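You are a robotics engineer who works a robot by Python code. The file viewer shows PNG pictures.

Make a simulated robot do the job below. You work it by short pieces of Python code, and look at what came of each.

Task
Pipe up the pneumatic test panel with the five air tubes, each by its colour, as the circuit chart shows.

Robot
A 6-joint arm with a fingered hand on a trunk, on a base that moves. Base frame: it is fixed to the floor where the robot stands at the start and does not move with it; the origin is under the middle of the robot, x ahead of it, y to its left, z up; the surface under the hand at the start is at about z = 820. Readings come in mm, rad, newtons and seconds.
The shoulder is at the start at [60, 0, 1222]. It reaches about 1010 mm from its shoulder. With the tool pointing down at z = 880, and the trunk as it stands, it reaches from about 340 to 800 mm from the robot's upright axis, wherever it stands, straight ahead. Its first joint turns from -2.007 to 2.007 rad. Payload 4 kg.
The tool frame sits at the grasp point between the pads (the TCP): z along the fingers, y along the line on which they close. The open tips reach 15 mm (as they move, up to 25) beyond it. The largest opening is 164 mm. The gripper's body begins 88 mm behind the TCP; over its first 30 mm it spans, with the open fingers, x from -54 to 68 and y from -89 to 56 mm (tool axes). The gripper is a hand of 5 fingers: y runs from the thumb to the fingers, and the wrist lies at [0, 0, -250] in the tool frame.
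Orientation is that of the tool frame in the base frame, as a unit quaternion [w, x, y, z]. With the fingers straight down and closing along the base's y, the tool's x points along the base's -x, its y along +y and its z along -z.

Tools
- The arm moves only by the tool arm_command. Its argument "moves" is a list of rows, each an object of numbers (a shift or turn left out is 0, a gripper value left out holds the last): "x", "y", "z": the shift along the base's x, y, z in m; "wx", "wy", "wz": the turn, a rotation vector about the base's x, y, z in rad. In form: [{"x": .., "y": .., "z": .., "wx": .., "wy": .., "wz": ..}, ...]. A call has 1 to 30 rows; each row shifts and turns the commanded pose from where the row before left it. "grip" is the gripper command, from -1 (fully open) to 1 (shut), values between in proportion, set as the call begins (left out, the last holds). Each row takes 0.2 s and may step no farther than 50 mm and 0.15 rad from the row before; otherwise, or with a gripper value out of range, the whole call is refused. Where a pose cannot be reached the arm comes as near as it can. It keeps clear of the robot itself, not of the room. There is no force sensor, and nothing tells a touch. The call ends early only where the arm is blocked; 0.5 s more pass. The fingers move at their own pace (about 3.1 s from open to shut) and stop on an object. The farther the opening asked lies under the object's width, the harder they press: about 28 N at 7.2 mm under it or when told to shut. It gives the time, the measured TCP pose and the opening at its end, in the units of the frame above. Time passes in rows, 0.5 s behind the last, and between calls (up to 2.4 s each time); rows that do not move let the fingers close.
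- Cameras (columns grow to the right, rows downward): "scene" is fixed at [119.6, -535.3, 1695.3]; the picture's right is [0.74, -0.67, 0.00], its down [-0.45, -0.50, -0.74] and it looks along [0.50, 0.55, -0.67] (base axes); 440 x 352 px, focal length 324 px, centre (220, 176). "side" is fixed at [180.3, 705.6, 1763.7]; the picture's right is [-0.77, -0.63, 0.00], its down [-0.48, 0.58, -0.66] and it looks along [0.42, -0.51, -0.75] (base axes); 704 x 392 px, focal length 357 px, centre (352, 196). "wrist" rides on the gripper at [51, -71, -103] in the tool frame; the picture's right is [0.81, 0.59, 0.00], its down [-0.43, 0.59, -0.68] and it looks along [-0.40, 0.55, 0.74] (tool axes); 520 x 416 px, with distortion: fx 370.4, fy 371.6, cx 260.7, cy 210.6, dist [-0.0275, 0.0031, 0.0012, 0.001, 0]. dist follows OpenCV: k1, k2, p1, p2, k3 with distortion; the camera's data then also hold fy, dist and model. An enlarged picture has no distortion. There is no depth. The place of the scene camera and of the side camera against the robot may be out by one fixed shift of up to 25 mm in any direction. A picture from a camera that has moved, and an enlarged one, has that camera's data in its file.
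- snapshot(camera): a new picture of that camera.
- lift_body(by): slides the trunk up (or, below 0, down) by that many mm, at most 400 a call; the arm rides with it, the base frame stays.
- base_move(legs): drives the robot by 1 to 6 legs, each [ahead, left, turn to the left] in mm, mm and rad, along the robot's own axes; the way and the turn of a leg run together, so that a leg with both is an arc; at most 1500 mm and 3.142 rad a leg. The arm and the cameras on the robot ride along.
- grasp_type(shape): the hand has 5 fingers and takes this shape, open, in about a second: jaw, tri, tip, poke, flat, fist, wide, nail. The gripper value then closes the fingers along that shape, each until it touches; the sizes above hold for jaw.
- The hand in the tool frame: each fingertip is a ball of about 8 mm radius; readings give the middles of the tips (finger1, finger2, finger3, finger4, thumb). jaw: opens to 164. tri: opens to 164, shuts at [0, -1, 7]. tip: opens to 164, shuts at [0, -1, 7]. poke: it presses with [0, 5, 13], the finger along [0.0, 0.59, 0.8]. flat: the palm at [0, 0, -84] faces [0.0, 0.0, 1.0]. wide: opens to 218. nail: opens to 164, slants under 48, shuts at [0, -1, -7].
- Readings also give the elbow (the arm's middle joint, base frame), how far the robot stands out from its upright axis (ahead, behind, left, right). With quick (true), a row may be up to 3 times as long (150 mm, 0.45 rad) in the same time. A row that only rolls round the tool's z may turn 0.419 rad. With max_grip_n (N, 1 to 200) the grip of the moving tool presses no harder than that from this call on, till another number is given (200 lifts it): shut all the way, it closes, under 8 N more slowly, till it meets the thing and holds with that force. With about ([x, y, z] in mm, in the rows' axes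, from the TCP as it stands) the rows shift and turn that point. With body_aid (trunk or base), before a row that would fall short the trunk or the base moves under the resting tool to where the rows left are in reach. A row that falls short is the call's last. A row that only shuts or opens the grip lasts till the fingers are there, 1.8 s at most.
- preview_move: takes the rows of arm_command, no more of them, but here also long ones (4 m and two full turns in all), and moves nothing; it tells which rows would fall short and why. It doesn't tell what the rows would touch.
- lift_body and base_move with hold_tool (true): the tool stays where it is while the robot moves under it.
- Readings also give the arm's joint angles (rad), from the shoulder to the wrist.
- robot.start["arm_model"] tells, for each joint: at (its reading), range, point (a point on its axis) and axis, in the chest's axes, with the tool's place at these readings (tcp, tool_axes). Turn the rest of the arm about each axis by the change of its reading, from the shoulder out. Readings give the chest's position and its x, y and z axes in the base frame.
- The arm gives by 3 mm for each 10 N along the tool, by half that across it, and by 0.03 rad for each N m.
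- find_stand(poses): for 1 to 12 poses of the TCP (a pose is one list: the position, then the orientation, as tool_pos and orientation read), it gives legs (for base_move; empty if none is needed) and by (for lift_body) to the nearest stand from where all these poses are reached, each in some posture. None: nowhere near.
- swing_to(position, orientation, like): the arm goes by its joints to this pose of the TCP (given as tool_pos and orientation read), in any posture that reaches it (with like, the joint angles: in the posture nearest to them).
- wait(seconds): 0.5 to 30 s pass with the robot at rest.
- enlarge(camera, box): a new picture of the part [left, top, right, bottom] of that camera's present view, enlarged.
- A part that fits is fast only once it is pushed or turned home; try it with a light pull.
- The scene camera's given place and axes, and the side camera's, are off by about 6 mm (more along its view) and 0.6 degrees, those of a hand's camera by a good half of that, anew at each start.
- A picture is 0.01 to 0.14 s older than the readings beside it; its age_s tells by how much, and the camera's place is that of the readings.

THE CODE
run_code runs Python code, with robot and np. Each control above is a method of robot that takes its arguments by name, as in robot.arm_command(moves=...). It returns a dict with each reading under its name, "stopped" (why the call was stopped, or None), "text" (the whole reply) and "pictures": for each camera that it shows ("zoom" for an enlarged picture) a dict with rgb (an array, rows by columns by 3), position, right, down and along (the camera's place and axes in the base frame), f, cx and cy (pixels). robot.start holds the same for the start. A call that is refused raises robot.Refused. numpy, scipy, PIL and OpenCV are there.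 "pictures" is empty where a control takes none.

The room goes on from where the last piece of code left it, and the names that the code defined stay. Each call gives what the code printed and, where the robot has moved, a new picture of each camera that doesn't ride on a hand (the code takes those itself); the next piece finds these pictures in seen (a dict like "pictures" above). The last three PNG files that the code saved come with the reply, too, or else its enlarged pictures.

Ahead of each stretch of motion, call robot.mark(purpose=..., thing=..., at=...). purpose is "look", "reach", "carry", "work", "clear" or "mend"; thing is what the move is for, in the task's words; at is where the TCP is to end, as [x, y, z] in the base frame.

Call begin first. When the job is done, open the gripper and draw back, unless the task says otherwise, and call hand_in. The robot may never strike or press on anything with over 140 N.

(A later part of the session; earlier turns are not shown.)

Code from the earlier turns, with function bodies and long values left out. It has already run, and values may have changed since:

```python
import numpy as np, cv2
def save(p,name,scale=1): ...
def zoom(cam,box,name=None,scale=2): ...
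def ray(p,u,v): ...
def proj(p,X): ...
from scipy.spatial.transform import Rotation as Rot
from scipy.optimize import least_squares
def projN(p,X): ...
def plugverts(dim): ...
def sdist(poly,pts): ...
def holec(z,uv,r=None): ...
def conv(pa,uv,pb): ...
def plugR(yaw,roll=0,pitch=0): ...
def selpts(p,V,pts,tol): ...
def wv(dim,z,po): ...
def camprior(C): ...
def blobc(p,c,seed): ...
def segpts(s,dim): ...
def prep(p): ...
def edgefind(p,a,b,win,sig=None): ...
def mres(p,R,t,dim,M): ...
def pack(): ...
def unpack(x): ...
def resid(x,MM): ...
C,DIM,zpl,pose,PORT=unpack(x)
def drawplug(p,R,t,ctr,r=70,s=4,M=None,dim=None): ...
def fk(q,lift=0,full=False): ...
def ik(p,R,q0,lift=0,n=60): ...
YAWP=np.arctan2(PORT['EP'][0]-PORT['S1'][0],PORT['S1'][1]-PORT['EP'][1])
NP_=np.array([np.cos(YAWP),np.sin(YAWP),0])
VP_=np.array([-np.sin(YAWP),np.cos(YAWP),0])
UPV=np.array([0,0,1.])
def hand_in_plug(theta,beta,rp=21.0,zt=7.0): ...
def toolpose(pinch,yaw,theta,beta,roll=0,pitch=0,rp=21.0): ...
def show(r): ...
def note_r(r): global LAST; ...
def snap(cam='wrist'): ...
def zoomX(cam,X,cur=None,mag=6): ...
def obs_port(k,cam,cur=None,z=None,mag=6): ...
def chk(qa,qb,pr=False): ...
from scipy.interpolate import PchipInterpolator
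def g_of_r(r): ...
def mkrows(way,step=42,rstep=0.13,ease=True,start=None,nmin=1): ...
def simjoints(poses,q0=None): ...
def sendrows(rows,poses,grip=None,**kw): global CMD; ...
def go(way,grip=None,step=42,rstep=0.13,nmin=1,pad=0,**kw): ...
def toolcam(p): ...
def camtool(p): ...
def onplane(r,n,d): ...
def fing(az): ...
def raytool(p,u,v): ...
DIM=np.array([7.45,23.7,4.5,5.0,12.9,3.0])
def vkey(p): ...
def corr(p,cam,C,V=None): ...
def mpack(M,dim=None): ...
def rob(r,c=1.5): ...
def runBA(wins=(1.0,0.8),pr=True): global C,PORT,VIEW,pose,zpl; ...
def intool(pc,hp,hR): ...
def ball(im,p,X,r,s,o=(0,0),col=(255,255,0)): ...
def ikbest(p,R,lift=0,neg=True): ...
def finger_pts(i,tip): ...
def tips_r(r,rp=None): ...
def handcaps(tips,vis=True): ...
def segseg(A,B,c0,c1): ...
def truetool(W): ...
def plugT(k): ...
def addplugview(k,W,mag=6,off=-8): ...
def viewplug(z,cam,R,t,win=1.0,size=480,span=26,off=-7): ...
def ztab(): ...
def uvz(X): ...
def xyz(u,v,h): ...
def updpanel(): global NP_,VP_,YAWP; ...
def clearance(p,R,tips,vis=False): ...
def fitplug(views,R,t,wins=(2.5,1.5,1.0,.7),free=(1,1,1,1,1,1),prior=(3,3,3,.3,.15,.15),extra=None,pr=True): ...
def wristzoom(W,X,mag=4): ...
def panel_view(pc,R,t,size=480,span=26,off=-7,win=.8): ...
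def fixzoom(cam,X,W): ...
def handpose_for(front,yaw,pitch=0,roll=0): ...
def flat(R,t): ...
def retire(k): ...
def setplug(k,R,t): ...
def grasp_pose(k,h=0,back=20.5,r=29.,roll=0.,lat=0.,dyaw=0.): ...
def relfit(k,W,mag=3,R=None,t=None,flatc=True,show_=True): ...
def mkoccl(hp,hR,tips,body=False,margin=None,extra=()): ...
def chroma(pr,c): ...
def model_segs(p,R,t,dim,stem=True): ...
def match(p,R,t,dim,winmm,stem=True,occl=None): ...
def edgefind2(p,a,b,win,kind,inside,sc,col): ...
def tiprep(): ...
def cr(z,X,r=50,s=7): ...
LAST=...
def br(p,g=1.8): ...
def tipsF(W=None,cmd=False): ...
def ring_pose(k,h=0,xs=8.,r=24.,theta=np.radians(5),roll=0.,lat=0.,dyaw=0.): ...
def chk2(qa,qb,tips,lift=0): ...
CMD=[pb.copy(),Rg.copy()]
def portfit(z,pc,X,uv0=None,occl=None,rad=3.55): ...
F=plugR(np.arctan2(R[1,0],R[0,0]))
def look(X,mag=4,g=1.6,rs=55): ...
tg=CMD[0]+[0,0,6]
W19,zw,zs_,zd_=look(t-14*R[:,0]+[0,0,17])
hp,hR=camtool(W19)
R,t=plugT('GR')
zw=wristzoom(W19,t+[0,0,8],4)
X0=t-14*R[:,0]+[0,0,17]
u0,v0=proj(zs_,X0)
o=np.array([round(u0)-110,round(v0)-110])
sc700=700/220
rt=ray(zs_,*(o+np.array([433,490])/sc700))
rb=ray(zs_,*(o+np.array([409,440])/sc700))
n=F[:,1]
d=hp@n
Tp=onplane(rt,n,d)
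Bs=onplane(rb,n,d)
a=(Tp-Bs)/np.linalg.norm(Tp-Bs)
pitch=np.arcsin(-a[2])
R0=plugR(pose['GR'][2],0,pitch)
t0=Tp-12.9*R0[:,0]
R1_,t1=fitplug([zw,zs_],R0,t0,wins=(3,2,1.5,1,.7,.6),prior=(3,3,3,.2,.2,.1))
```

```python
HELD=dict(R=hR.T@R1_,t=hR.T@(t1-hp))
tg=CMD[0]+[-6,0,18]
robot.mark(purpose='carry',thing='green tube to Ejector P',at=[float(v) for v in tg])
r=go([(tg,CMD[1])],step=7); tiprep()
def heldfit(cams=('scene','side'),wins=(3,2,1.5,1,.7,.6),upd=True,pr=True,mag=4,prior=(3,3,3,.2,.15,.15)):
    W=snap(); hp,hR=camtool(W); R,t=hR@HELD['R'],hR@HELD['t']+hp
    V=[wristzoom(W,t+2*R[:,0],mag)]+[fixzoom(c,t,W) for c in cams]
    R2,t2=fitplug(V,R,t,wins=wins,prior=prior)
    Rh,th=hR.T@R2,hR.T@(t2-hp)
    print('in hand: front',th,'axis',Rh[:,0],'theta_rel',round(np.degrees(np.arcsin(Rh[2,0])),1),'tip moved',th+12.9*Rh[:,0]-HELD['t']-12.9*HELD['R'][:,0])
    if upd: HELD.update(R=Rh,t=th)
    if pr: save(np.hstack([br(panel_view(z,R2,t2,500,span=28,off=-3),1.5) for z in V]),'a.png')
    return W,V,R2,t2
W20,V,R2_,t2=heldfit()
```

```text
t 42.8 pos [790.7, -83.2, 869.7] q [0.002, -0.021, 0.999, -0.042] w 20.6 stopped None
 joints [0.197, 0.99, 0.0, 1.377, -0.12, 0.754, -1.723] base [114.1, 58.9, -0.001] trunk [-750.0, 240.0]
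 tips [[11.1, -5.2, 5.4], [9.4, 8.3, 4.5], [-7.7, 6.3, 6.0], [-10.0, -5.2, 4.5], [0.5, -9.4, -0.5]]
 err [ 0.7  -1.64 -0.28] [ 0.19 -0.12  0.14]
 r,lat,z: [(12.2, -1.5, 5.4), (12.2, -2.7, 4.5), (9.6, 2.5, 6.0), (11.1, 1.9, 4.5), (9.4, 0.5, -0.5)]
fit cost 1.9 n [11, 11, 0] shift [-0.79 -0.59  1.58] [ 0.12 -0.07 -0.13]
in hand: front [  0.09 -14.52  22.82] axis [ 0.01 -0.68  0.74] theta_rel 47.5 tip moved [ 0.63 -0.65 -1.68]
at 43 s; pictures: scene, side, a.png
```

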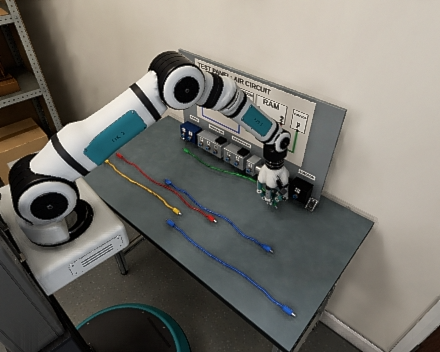

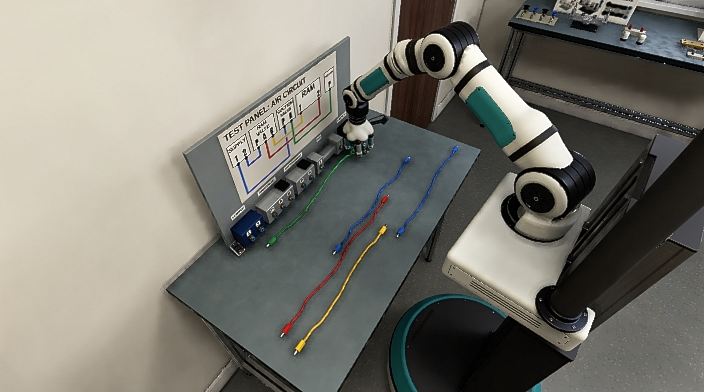

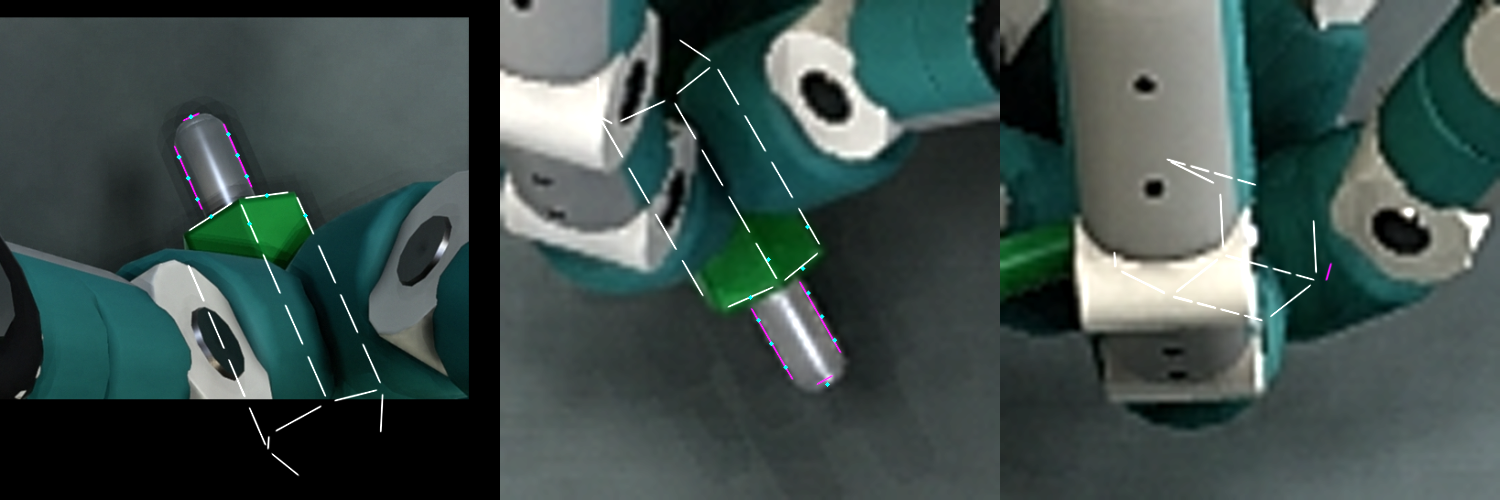

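```python
def handpose_for(front,yaw,pitch=0,roll=0):
    """tool pose that puts the held plug's front face at 'front' with this heading and pitch (down +); roll: of the hand about the plug"""
    a=HELD['R'][:,0]; up=np.array([0,-.7,-.7]); up=up-(up@a)*a; up/=np.linalg.norm(up)
    F=np.array([a,np.cross(up,a),up]).T
    R=plugR(yaw,roll,pitch)@F.T; return np.array(front)-R@HELD['t'],R
def plan(way,step=40,rstep=.12,pr=True):
    rows,poses=mkrows(way,step,rstep); Q,m=simjoints(poses); cl=[clearance(p,R,LAST['fingertips']) for p,R in poses]
    if pr: print('rows',len(rows),'end q',Q[-1][:7],'margins',m,'min|j5|',np.abs(Q[:,5]).min().round(2),'max dq',np.abs(np.diff(Q[:,:7],axis=0)).max(0) if len(Q)>1 else '','panel',min(c[0] for c in cl),'table',min(c[2] for c in cl))
    return rows,poses
rad=np.radians
w1=handpose_for(xyz(-110,50,90),rad(-80),rad(42)); w2=handpose_for(xyz(-230,70,200),rad(-55),rad(42))
rows,poses=plan([w1,w2],step=32)
robot.mark(purpose='carry',thing='green tube to Ejector P',at=[float(v) for v in w2[0]])
r=sendrows(rows,poses); tiprep()
W21,V,R2_,t2=heldfit(); save(zoom('side',[230,90,470,300]),'b.png',2); save(zoom('scene',[140,90,330,242]),'c.png',2.5)
```

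```text
rows 9 end q [ 0.28  0.26  0.    2.12 -0.09  0.69 -2.41] margins [1.67 0.57 0.45 2.73 0.67 0.6 ] min|j5| 0.67 max dq [0.02 0.1  0.   0.11 0.01 0.03 0.11] panel 30.3 table 48.1
t 45.2 pos [606.4, -76.9, 1040.5] q [0.017, -0.305, 0.951, -0.044] w 20.6 stopped None
 joints [0.281, 0.251, 0.0, 2.122, -0.087, 0.693, -2.405] base [114.1, 58.9, -0.001] trunk [-750.0, 240.0]
 tips [[11.1, -5.2, 5.4], [9.4, 8.3, 4.5], [-7.7, 6.3, 6.0], [-10.0, -5.2, 4.5], [0.5, -9.4, -0.5]]
 err [ 0.62  0.78 -0.08] [0.05 0.17 0.07]
 r,lat,z: [(12.2, -1.5, 5.4), (12.2, -2.7, 4.5), (9.6, 2.5, 6.0), (11.1, 1.9, 4.5), (9.4, 0.5, -0.5)]
fit cost 3.3 n [11, 8, 0] shift [ 0.68  0.75 -1.51] [ 0.39 -0.04 -0.55]
in hand: front [ -0.5  -13.88  24.34] axis [ 0.02 -0.68  0.74] theta_rel 47.5 tip moved [-0.47  0.64  1.51]
at 45 s; pictures: scene, side, a.png, b.png, c.png
```

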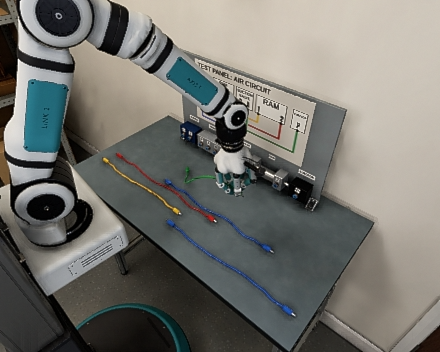

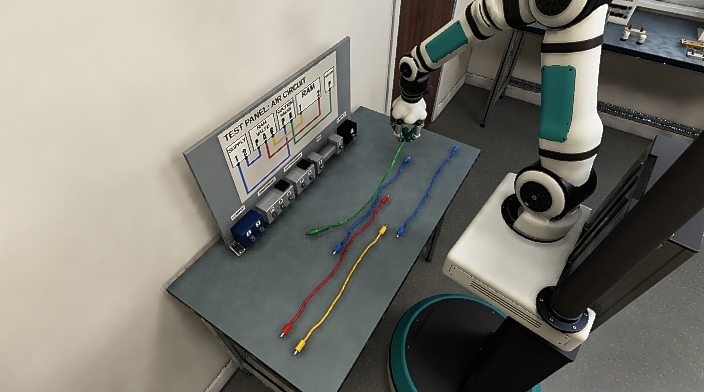

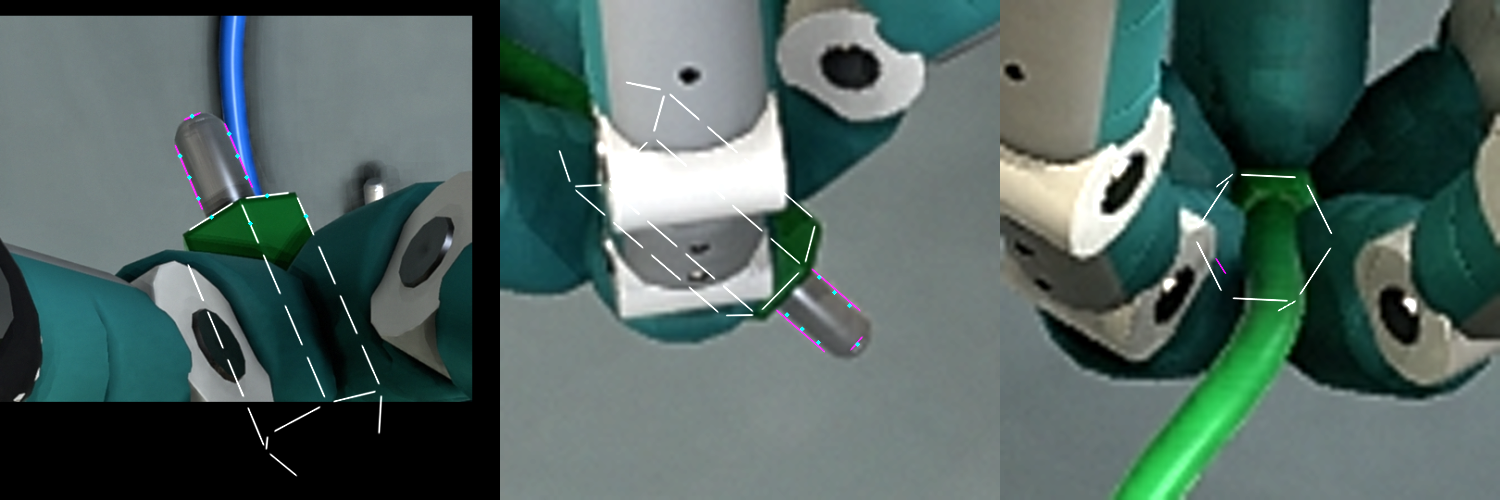

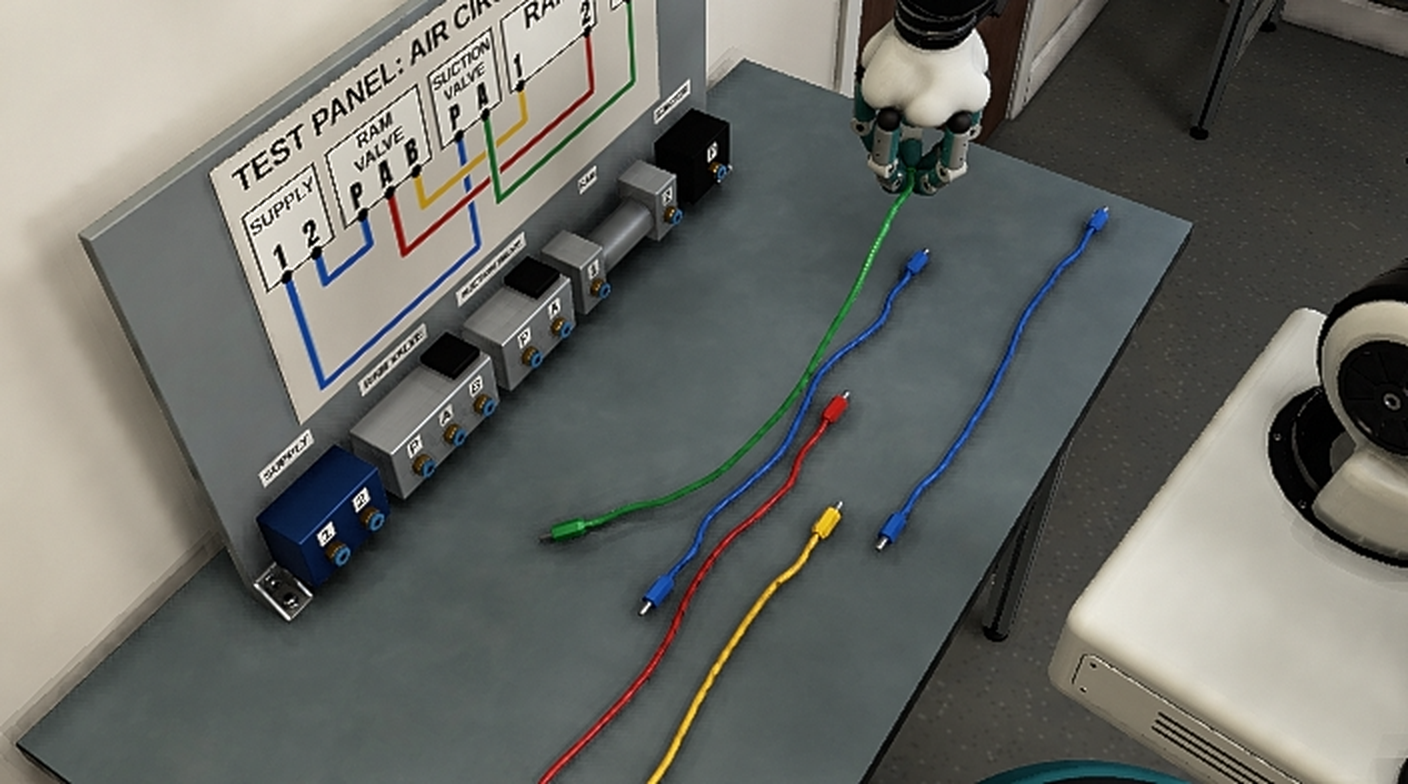

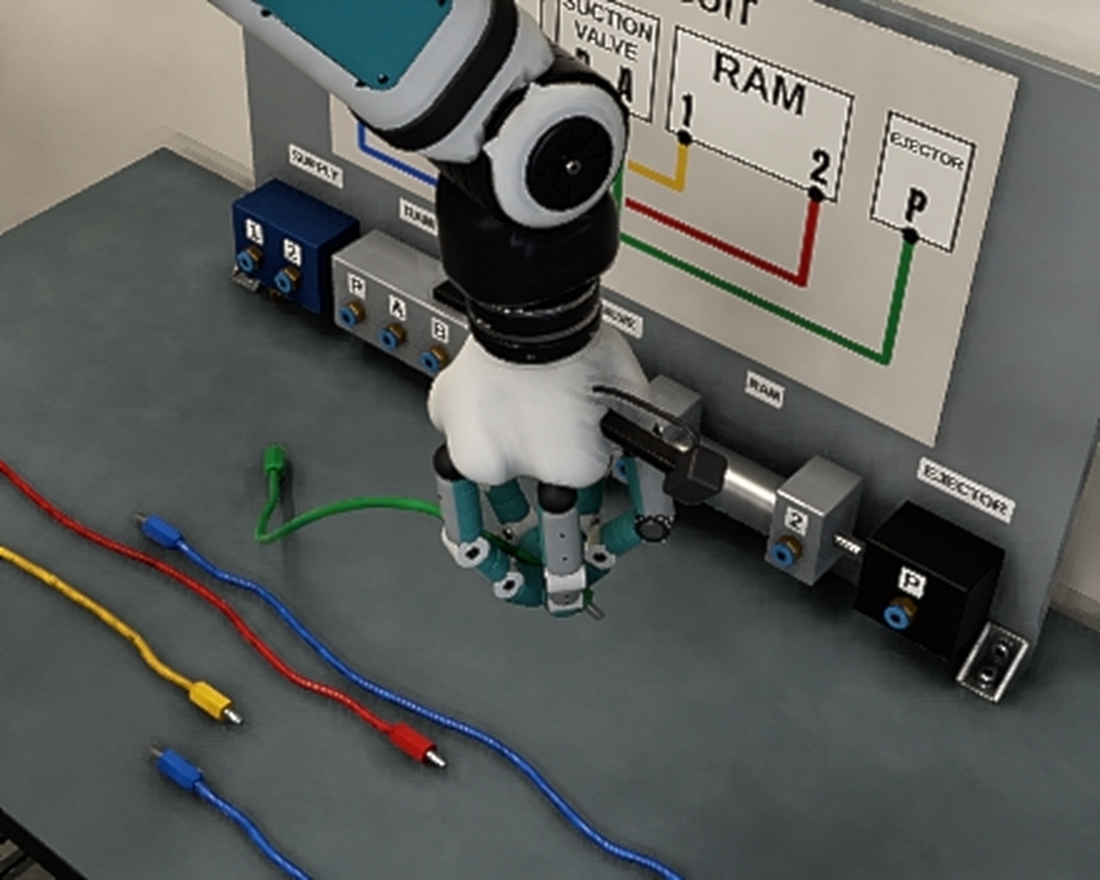

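```python
import inspect
from PIL import Image
a=robot.snapshot(camera='scene')['pictures']['scene']['rgb']; b=robot.snapshot(camera='side')['pictures']['side']['rgb']; c=robot.snapshot(camera='wrist')['pictures']['wrist']['rgb']
Image.fromarray(a).resize((1100,880),Image.BICUBIC).save('a.png');Image.fromarray(b).resize((1408,784),Image.BICUBIC).save('b.png');Image.fromarray(c).resize((1040,832),Image.BICUBIC).save('c.png')
```

```text
at 45 s; pictures: a.png, b.png, c.png
```

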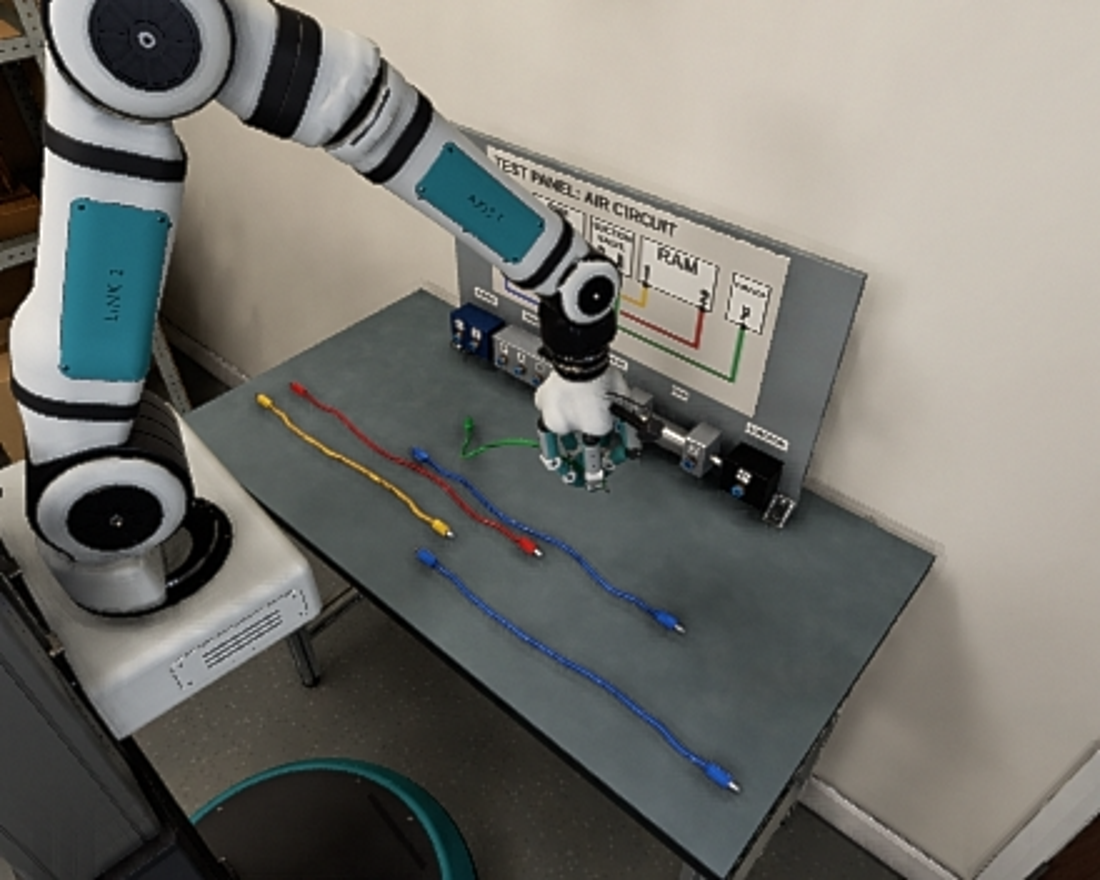

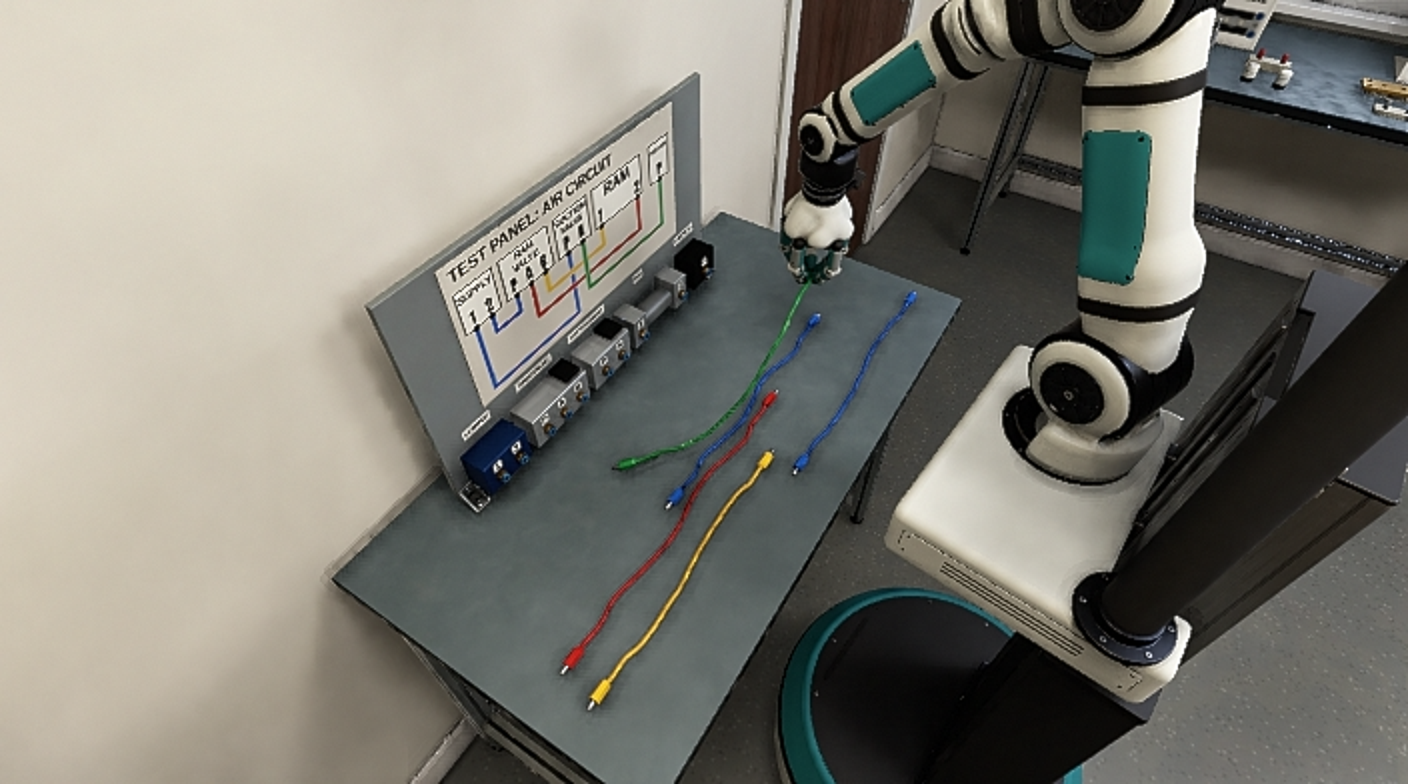

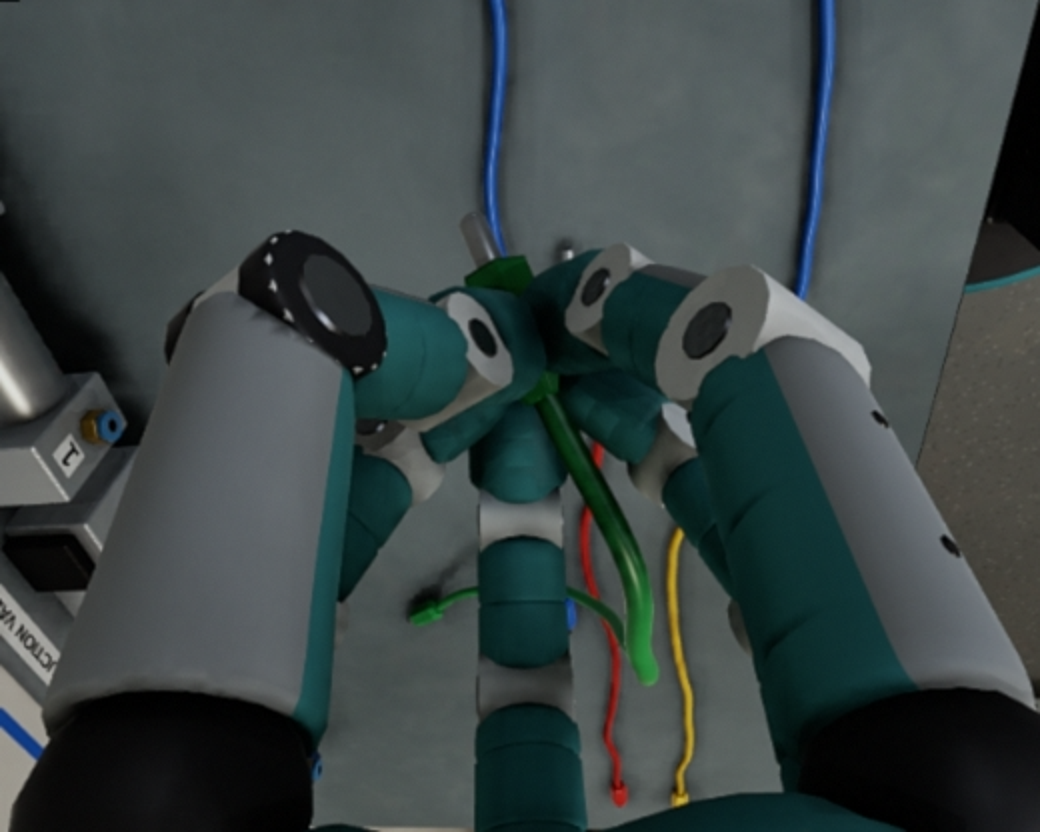

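```python
print(YAWP, PORT['EP'], uvz(CMD[0]), uvz(CMD[1]@HELD['t']+CMD[0]))
def portpose(k,gap,roll=0,dv=0,dh=0,pitch=0,dyaw=0):
    """tool pose with the stem's tip 'gap' mm before the mouth of port k"""
    F=plugR(YAWP+dyaw,0,pitch)[:,0]
    return handpose_for(PORT[k]-gap*NP_+dv*VP_+dh*UPV-12.9*F,YAWP+dyaw,pitch,roll)
for g in(25,12,0,-12.9):
    p,R=portpose('EP',g); print(g,p,clearance(p,R,LAST['fingertips']),ikbest(p,R,neg=False))
w1=handpose_for(xyz(-150,25,130),rad(-25),rad(20))
w2=handpose_for(xyz(-70,0,62),YAWP,rad(2))
rows,poses=plan([w1,w2,portpose('EP',14)])
for p,R in poses: print(uvz(R@HELD['t']+p),clearance(p,R,LAST['fingertips']))
```

```text
0.11819946020290747 [ 852.17 -133.59  874.12] [-238.07   84.57  221.31] [-229.71   70.72  198.43]
25 [ 787.54 -142.35  880.34] (49.6, 2, 41.0) [0.49 0.91 0.   1.85 2.18 0.55 0.43]
12 [ 800.45 -140.82  880.34] (36.7, 2, 41.0) [0.47 0.92 0.   1.81 2.17 0.54 0.46]
0 [ 812.37 -139.4   880.34] (24.7, 2, 41.0) [0.46 0.94 0.   1.78 2.15 0.52 0.49]
-12.9 [ 825.18 -137.88  880.34] (12.0, 2, 41.0) [0.45 0.95 0.   1.74 2.14 0.5  0.52]
rows 13 end q [ 0.48  0.92  0.    1.82 -0.97 -0.54 -2.69] margins [1.44 0.58 0.39 1.88 0.78 0.29] min|j5| 0.05 max dq [0.04 0.08 0.   0.1  0.52 0.13 0.56] panel 38.7 table 41.0
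[-222.72   65.82  192.19] (238.6, 22, 199.9)
[-208.57   56.45  179.76] (230.8, 9, 185.9)
[-194.22   47.68  167.37] (216.1, 10, 171.9)
[-179.71   39.52  155.  ] (200.7, 10, 157.8)
[-165.07   32.01  142.65] (185.3, 10, 143.6)
[-150.33   25.15  130.28] (170.4, 10, 129.3)
[-136.61   19.    116.9 ] (157.2, 11, 114.4)
[-124.39   12.75  102.62] (141.2, 11, 98.4)
[-111.86    7.08   88.53] (125.9, 11, 82.5)
[-97.25   2.68  75.7 ] (109.8, 11, 67.0)
[-78.74   0.26  65.24] (90.9, 2, 54.0)
[-46.49  -0.48  57.35] (58.1, 2, 44.2)
[-26.9    0.    54.86] (38.7, 2, 41.0)
at 45 s; pictures: none, as the robot has not moved
```

```python
def rows_from(poses,start=None):
    p0,R0=start or CMD; rows=[]
    for p,R in poses:
        rows.append(dict(zip(('x','y','z','wx','wy','wz'),map(float,np.r_[(p-p0)/1000,Rot.from_matrix(R@R0.T).as_rotvec()])))); p0,R0=p,R
    return rows
def jpath(qs,step=42,rstep=.13,jstep=.25,lift=0):
    """poses along a smooth joint-space path through qs, eased"""
    qs=np.array(qs,float); d=[]
    for a,b in zip(qs[:-1],qs[1:]):
        pa,Ra=fk(a,lift);pb,Rb=fk(b,lift); d.append(max(np.linalg.norm(pb-pa)/step,Rot.from_matrix(Rb@Ra.T).magnitude()/rstep,np.abs(b-a).max()/jstep,1e-3))
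    s=np.r_[0,np.cumsum(d)]; f=PchipInterpolator(s,qs); ss=np.linspace(0,s[-1],300); F=[fk(f(t),lift) for t in ss]
    pp=np.array([x[0] for x in F]); rr=Rot.from_matrix([x[1] for x in F])
    dd=np.maximum(np.maximum(np.linalg.norm(np.diff(pp,axis=0),axis=1)/step,(rr[1:]*rr[:-1].inv()).magnitude()/rstep),np.abs(np.diff(f(ss),axis=0)).max(1)/jstep); L=np.r_[0,np.cumsum(dd+1e-9)]
    n=int(np.ceil(L[-1]+1)); w=np.ones(n); w[0]=w[-1]=.5
    tt=np.interp(np.cumsum(w)/w.sum()*L[-1],L,ss); tt[-1]=s[-1]
    return [fk(f(t),lift) for t in tt],f(tt)
q0,e=ik(*CMD,np.array(LAST['joint angles'])); print(q0,e)
tg=portpose('EP',14); q2,e=ik(*tg,[.48,.92,0,1.82,-.97,-.54,-2.69]); print(q2,e)
q1,e=ik(*portpose('EP',60,dh=12),q2); print(q1,e)
poses,Q=jpath([q0,q1,q2]); rows=rows_from(poses)
for (p,R),q in zip(poses,Q): print(uvz(R@HELD['t']+p),Rot.from_matrix(R@HELD['R']).as_euler('ZYX',degrees=True)[:2],q[4:],clearance(p,R,LAST['fingertips']))
r=robot.preview_move(moves=rows); print(r['text']); print(r.keys())
```

```text
[ 0.28  0.26  0.    2.12 -0.09  0.69 -2.41] 8.643102268768992e-09
[ 0.48  0.92  0.    1.82 -0.97 -0.54 -2.69] 2.6347224375149588e-08
[ 0.53  0.84  0.    1.96 -0.96 -0.59 -2.76] 3.6991727346624874e-08
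[-220.78   54.62  196.25] [-53.1   39.04] [-0.12  0.63 -2.43] (237.6, 9, 203.6)
[-203.14   24.81  193.43] [-48.12  33.28] [-0.19  0.51 -2.47] (226.3, 9, 198.5)
[-185.76   -1.28  192.13] [-43.31  27.7 ] [-0.26  0.39 -2.51] (215.7, 9, 194.8)
[-168.59  -23.07  191.67] [-38.46  22.4 ] [-0.33  0.27 -2.55] (205.7, 9, 191.9)
[-151.65  -40.02  191.3 ] [-33.43  17.43] [-0.4   0.15 -2.59] (196.3, 9, 189.1)
[-135.07  -51.63  190.19] [-28.11  12.84] [-0.48  0.03 -2.63] (185.4, 11, 185.8)
[-119.06  -57.42  187.35] [-22.45   8.68] [-0.56 -0.1  -2.66] (171.9, 11, 180.9)
[-103.97  -56.9   181.53] [-16.38   5.  ] [-0.64 -0.22 -2.69] (157.3, 11, 172.4)
[-90.35 -49.56 170.86] [-9.92  1.88] [-0.73 -0.34 -2.72] (140.9, 11, 159.4)
[-79.04 -34.8  151.67] [-3.09 -0.5 ] [-0.82 -0.45 -2.74] (122.0, 11, 138.3)
[-72.31 -14.57 117.88] [ 3.26 -1.49] [-0.91 -0.55 -2.76] (102.9, 11, 103.4)
[-72.14  -1.7   78.24] [ 6.4  -0.53] [-0.96 -0.59 -2.76] (86.5, 2, 64.1)
[-47.21   0.02  57.13] [6.97 0.09] [-0.97 -0.56 -2.72] (58.9, 2, 43.3)
[-26.9    0.    54.86] [ 6.77 -0.  ] [-0.97 -0.54 -2.69] (38.7, 2, 41.0)
every row is in reach
fingertips at the last pose, as now bent (base frame): [[807.0, -151.0, 881.0], [798.0, -150.0, 871.0], [798.0, -133.0, 872.0], [804.0, -130.0, 881.0], [805.0, -140.0, 888.0]]
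dict_keys(['stopped', 'text', 'every row is in reach', 'fingertips at the last pose, as now bent (base frame)', 'pictures'])
at 45 s; pictures: scene, side
```

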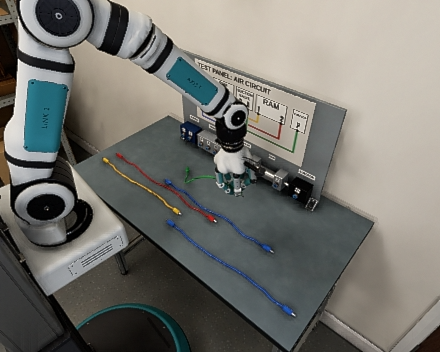

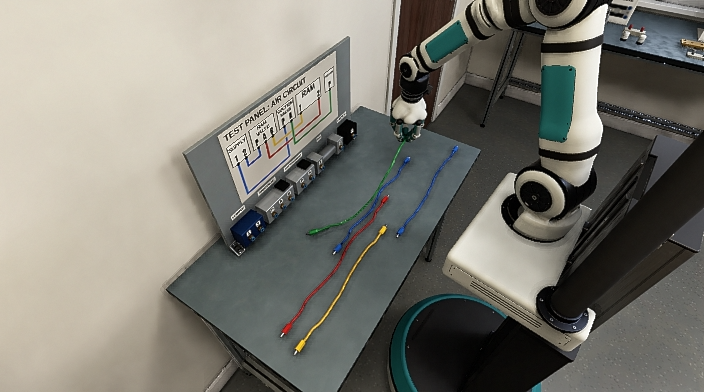

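```python
def posik(X,wr,q,pt,lift=0):
    """arm joints that put tool point pt at X with these wrist joints"""
    q=np.array(q,float); q[4:]=wr
    def f(x):
        q[[0,1,3]]=x; p,R=fk(q,lift); return p+R@pt-X
    s=least_squares(f,q[[0,1,3]].copy()); f(s.x); return q.copy()
def hpath(qs,pts,pt,wts=None,step=42,rstep=.13,jstep=.28,lift=0,tail=[]):
    """tool point pt runs through pts; wrist joints run through the wrist joints of qs (None: blend by length); then Cartesian tail"""
    P=np.array(pts,float); s=np.r_[0,np.cumsum(np.linalg.norm(np.diff(P,axis=0),axis=1)+1e-3)] if wts is None else np.array(wts,float)
    fp=PchipInterpolator(s,P); ii=[i for i,q in enumerate(qs) if q is not None]; fw=PchipInterpolator(s[ii],np.array([qs[i][4:] for i in ii]))
    ss=np.linspace(0,s[-1],120); Q=[];q=qs[0]
    for t in ss: q=posik(fp(t),fw(t),q,pt,lift); Q.append(q)
    Q=np.array(Q); F=[fk(q,lift) for q in Q]
    pp=np.array([x[0] for x in F]); rr=Rot.from_matrix([x[1] for x in F])
    dd=np.maximum(np.maximum(np.linalg.norm(np.diff(pp,axis=0),axis=1)/step,(rr[1:]*rr[:-1].inv()).magnitude()/rstep),np.abs(np.diff(Q,axis=0)).max(1)/jstep); L=np.r_[0,np.cumsum(dd+1e-9)]
    n=int(np.ceil(L[-1]+1)); w=np.ones(n); w[0]=w[-1]=.5
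    tt=np.cumsum(w)/w.sum()*L[-1]; Qo=np.array([np.interp(tt,L,Q[:,j]) for j in range(7)]).T
    return [fk(q,lift) for q in Qo],Qo
def showpath(poses,Q,pt=None,tips=None,held=True):
    for (p,R),q in zip(poses,Q):
        print(uvz(R@(HELD['t'] if held else np.zeros(3))+p).round(),Rot.from_matrix(R@HELD['R']).as_euler('ZYX',degrees=True)[:2].round() if held else '',q[4:],clearance(p,R,LAST['fingertips'] if tips is None else tips))
fr=lambda pR:pR[0]+pR[1]@HELD['t']
q1,e=ik(*portpose('EP',62,dh=14,pitch=rad(4),dyaw=rad(-6)),q2)
poses,Q=hpath([q0,None,q1,q2],[fr(CMD),xyz(-150,22,125),fr(fk(q1)),fr(tg)],HELD['t']); rows=rows_from(poses); showpath(poses,Q)
r=robot.preview_move(moves=rows); print(r['text'])
```

```text
[-226.   68.  194.] [-53.  40.] [-0.11  0.63 -2.43] (241.8, 22, 202.0)
[-218.   61.  186.] [-47.  36.] [-0.16  0.52 -2.48] (239.9, 9, 192.0)
[-208.   54.  177.] [-41.  32.] [-0.22  0.41 -2.53] (232.9, 10, 181.0)
[-198.   46.  166.] [-35.  28.] [-0.29  0.28 -2.57] (221.9, 10, 169.1)
[-185.   39.  155.] [-29.  24.] [-0.35  0.16 -2.61] (209.2, 10, 155.9)
[-171.   31.  142.] [-24.  20.] [-0.43  0.02 -2.66] (194.4, 10, 141.3)
[-154.   23.  128.] [-18.  16.] [-0.51 -0.11 -2.69] (177.4, 10, 125.1)
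[-133.   16.  111.] [-12.  12.] [-0.61 -0.24 -2.72] (153.1, 11, 106.1)
[-109.    8.   91.] [-6.  8.] [-0.71 -0.36 -2.74] (124.4, 11, 83.8)
[-81.   2.  73.] [-0.  5.] [-0.81 -0.46 -2.75] (93.6, 11, 62.6)
[-46.  -0.  59.] [5. 1.] [-0.92 -0.52 -2.72] (58.0, 2, 46.7)
[-27.  -0.  55.] [7. 0.] [-0.97 -0.54 -2.69] (38.7, 2, 41.0)
every row is in reach
fingertips at the last pose, as now bent (base frame): [[807.0, -151.0, 881.0], [798.0, -150.0, 871.0], [798.0, -133.0, 872.0], [804.0, -130.0, 881.0], [805.0, -140.0, 888.0]]
at 45 s; pictures: scene, side
```

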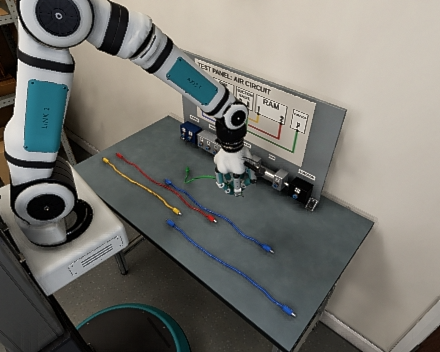

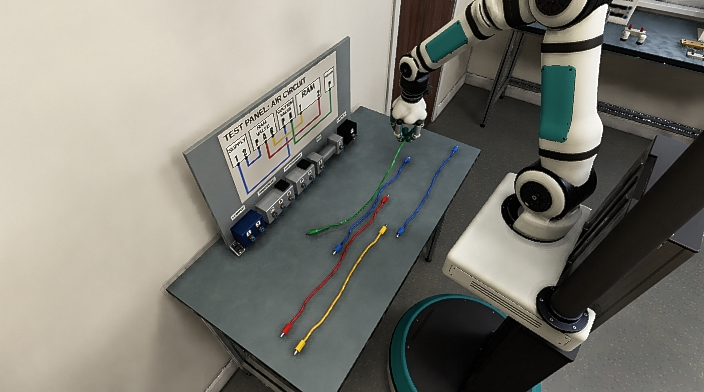

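```python
CURCOL='G'
tg=portpose('EP',8); q2,e=ik(*tg,q2)
poses,Q=hpath([q0,None,q1,q2],[fr(CMD),xyz(-150,22,125),fr(fk(q1)),fr(tg)],HELD['t']); poses[-1]=tg; rows=rows_from(poses)
print(Q[:,5])
robot.mark(purpose='carry',thing='green tube, plug for Ejector P',at=[float(x) for x in tg[0]])
r=sendrows(rows,poses)
W,V,R2,t2=heldfit()
save(W,'b.png',2)
```

```text
[ 0.63  0.52  0.4   0.28  0.15  0.01 -0.13 -0.26 -0.38 -0.47 -0.52 -0.53]
t 48.1 pos [804.1, -140.2, 879.6] q [-0.302, 0.692, -0.601, 0.261] w 20.0 stopped None
 joints [0.469, 0.916, 0.0, 1.808, -0.993, -0.525, -2.658] base [114.1, 59.0, -0.001] trunk [-750.0, 240.0]
 tips [[10.2, -5.3, 4.9], [7.6, 6.4, 4.9], [-7.7, 6.3, 6.0], [-8.8, -5.0, 5.6], [-0.2, -9.5, -0.7]]
 err [-0.32  0.15 -0.74] [0.09 0.45 0.11]
fit cost 3.7 n [11, 0, 12] shift [ 0.15 -0.54  0.79] [0.19 2.2  0.47]
in hand: front [ -0.08 -14.12  24.29] axis [ 0.01 -0.65  0.76] theta_rel 49.7 tip moved [0.31 0.12 0.28]
at 48 s; pictures: scene, side, a.png, b.png
```

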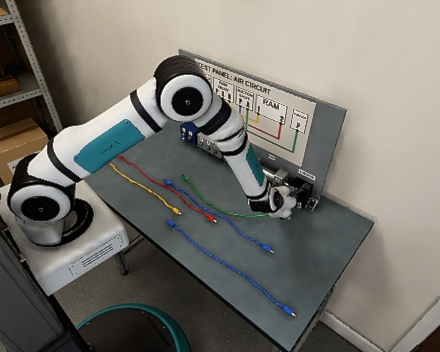

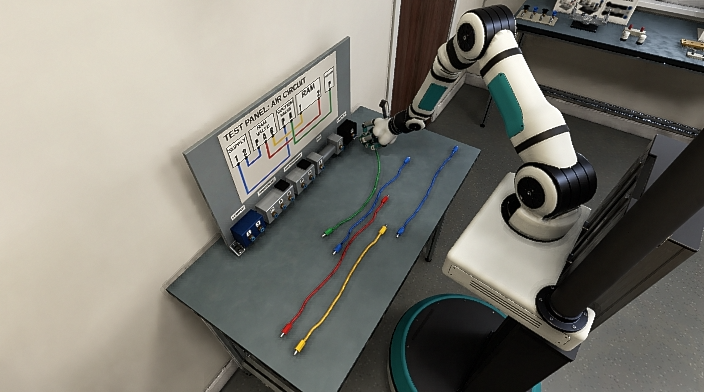

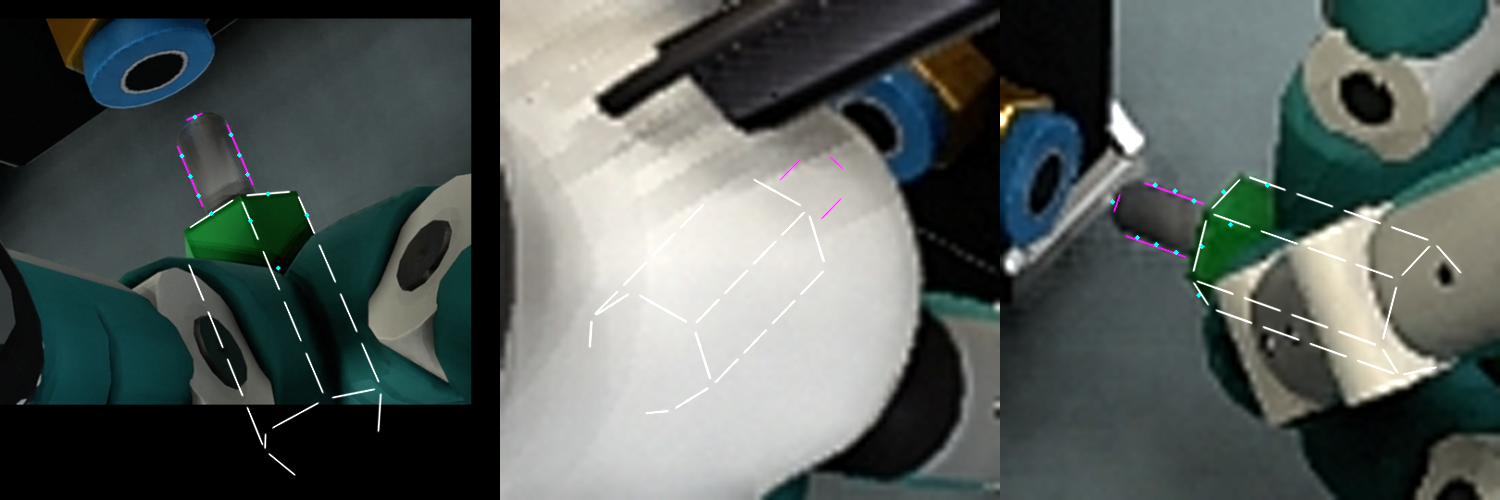

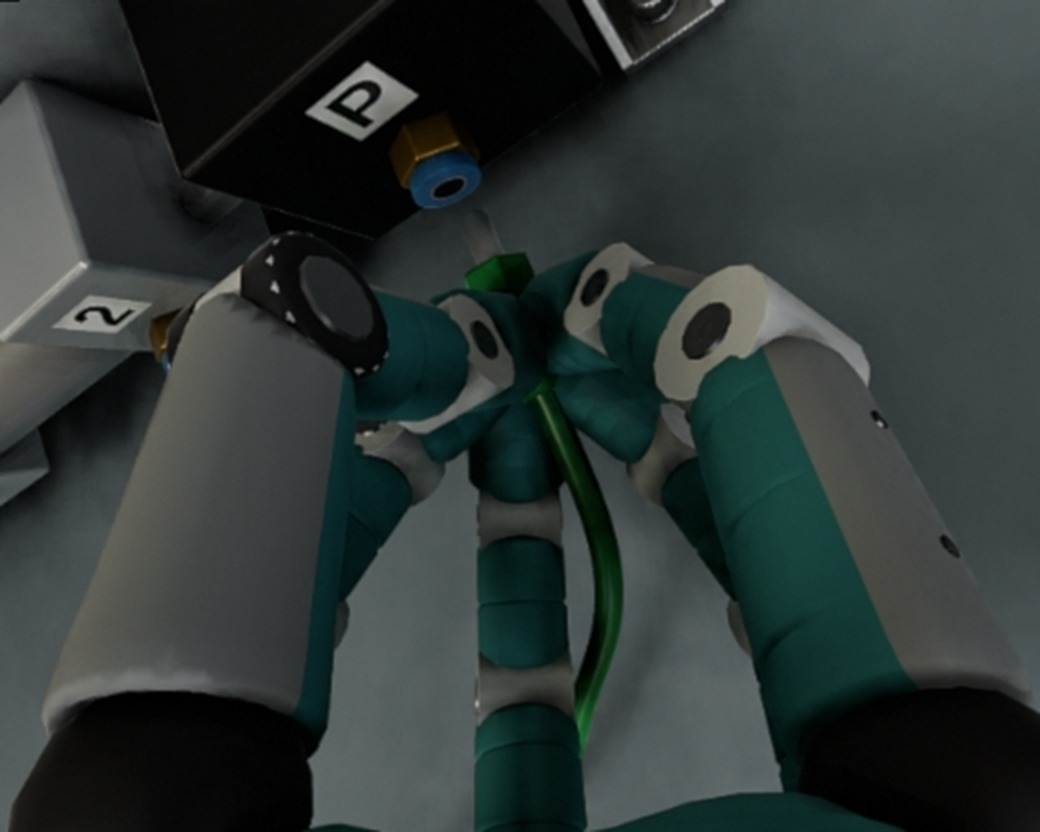

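```python
def align(k,V,R,t,pr=True,size=500):
    """offset of the hole from the stem's tip in panel axes (u,v,h), from views that see both"""
    A=[];b=[];ims=[]
    for z in V:
        M=match(z,R,t,DIM,.7); ns=sum(m[0][0]!='b' for m in M)
        Ri,ti=(fitplug([z],R,t,wins=(.8,.6,.5),free=(1,1,1,0,0,0),prior=(.7,.7,.7,1,1,1),pr=False) if len(M)>=5 else (R,t))
        tip=ti+DIM[4]*Ri[:,0]
        c,s,n=portfit(z,z,PORT[k],occl=z.get('occl'))
        sc=z['f']/np.linalg.norm(t-z['position']); im=br(z,1.6).copy()
        if c is not None and len(M)>=5:
            o,d=ray(z,*c); P=np.eye(3)-np.outer(d,d); w=1/(.15 if sc>8 else .3)
            A.append(w*P); b.append(w*P@(o-tip))
            if pr: print(' view sc',round(sc,1),'edges',len(M),'stem',ns,'rim',n,'scale',round(s,2),'port off model',(P@(o-PORT[k]))@np.array([NP_,VP_,UPV]).T,'plug shift',(ti-t)@np.array([NP_,VP_,UPV]).T)
        a=np.linspace(0,2*np.pi,24,endpoint=False)
        if c is not None:
            for q in projN(z,PORT[k]+3.55*(np.cos(a)[:,None]*VP_+np.sin(a)[:,None]*UPV))-projN(z,PORT[k])+c: cv2.circle(im,(int(q[0]),int(q[1])),0,(255,255,0),-1)
        for q in projN(z,tip+3*(np.cos(a)[:,None]*Ri[:,1]+np.sin(a)[:,None]*Ri[:,2])): cv2.circle(im,(int(q[0]),int(q[1])),0,(255,0,255),-1)
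        u,v=projN(z,tip).astype(int); r=int(20*sc); im=cv2.copyMakeBorder(im,r*2,r*2,r*2,r*2,0); ims.append(cv2.resize(im[v+r:v+3*r,u+r:u+3*r],(size,size),interpolation=cv2.INTER_CUBIC))
    tip=t+DIM[4]*R[:,0]; d0=PORT[k]-tip
    A.append(np.eye(3)/1.5); b.append(d0/1.5)
    A=np.vstack(A);b=np.concatenate(b); d=np.linalg.lstsq(A,b,rcond=None)[0]; B=np.array([NP_,VP_,UPV])
    e=Rot.from_matrix(R).as_euler('ZYX',degrees=True)
    if pr:
        print('hole - tip (u,v,h):',B@d,'model only',B@d0,'sd',np.sqrt(np.diag(B@np.linalg.inv(A.T@A)@B.T)),'dyaw',round(e[0]-np.degrees(YAWP),1),'pitch',round(e[1],1)); save(np.hstack(ims),'b.png')
    return d
d=align('EP',V,R2,t2)
```

```text
view sc 9.7 edges 11 stem 7 rim 40 scale 0.98 port off model [-1.21  2.23  0.26] plug shift [ 0.11  0.11 -0.28]
 view sc 1.5 edges 12 stem 7 rim 40 scale 0.92 port off model [ 0.05  0.1  -0.07] plug shift [0.21 0.02 0.11]
hole - tip (u,v,h): [8.3  2.22 0.31] model only [ 9.88  0.39 -0.95] sd [0.2  0.16 0.3 ] dyaw 0.7 pitch 2.6
at 48 s; pictures: b.png
```

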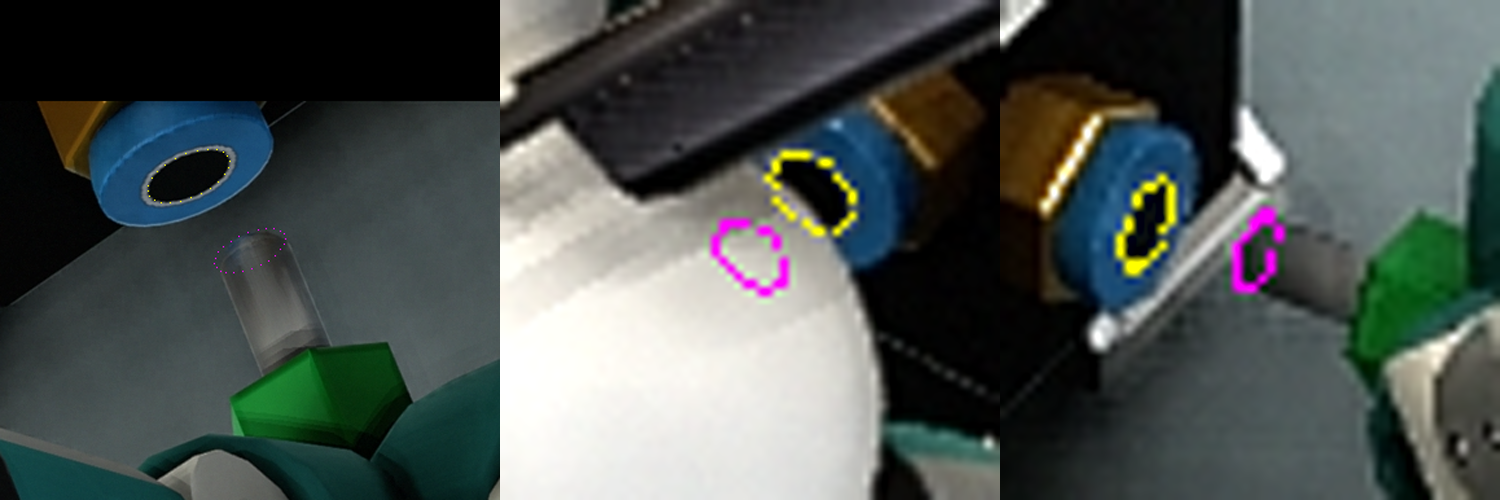

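```python
def tipnow(): return CMD[0]+CMD[1]@(HELD['t']+DIM[4]*HELD['R'][:,0])
def shifted(d,dyaw=0,dpitch=0,base=None):
    p,R=base or CMD; c=p+R@(HELD['t']+DIM[4]*HELD['R'][:,0]); D=(Rot.from_rotvec(dyaw*UPV)*Rot.from_rotvec(dpitch*VP_)).as_matrix()
    return c+d+D@(p-c),D@R
def check(k,cams=('scene','side')):
    W,V,R,t=heldfit(cams); d=align(k,V,R,t); return W,V,R,t,d
tg=shifted(d-1.8*NP_,rad(-.4),rad(-2.0))
robot.mark(purpose='carry',thing='green tube, plug for Ejector P',at=[float(x) for x in tg[0]])
r=go([tg],nmin=2)
W,V,R2,t2,d=check('EP')
```

```text
t 48.8 pos [810.5, -137.9, 879.0] q [-0.314, 0.683, -0.599, 0.276] w 20.0 stopped None
 joints [0.463, 0.935, 0.0, 1.805, -0.913, -0.567, -2.726] base [114.1, 58.9, -0.001] trunk [-750.0, 240.0]
 tips [[10.2, -5.3, 4.9], [7.6, 6.4, 4.9], [-7.7, 6.3, 6.0], [-8.8, -5.0, 5.6], [-0.2, -9.5, -0.7]]
 err [ 0.12 -0.78 -0.23] [ 0.04  0.08 -0.11]
fit cost 3.4 n [11, 1, 12] shift [-0.05  0.02  0.14] [-0.3  -0.46 -0.64]
in hand: front [  0.07 -14.29  24.08] axis [ 0.02 -0.65  0.76] theta_rel 49.2 tip moved [ 0.3  -0.24 -0.28]
 view sc 9.7 edges 11 stem 7 rim 31 scale 0.99 port off model [-0.16  1.44  0.48] plug shift [ 0.01 -0.01  0.02]
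 view sc 1.5 edges 12 stem 7 rim 39 scale 0.92 port off model [ 0.09  0.11 -0.05] plug shift [-0.19 -0.06 -0.07]
hole - tip (u,v,h): [1.43 0.43 0.12] model only [ 1.86 -0.8  -0.85] sd [0.2  0.16 0.3 ] dyaw -0.6 pitch -0.1
at 49 s; pictures: scene, side, a.png, b.png
```

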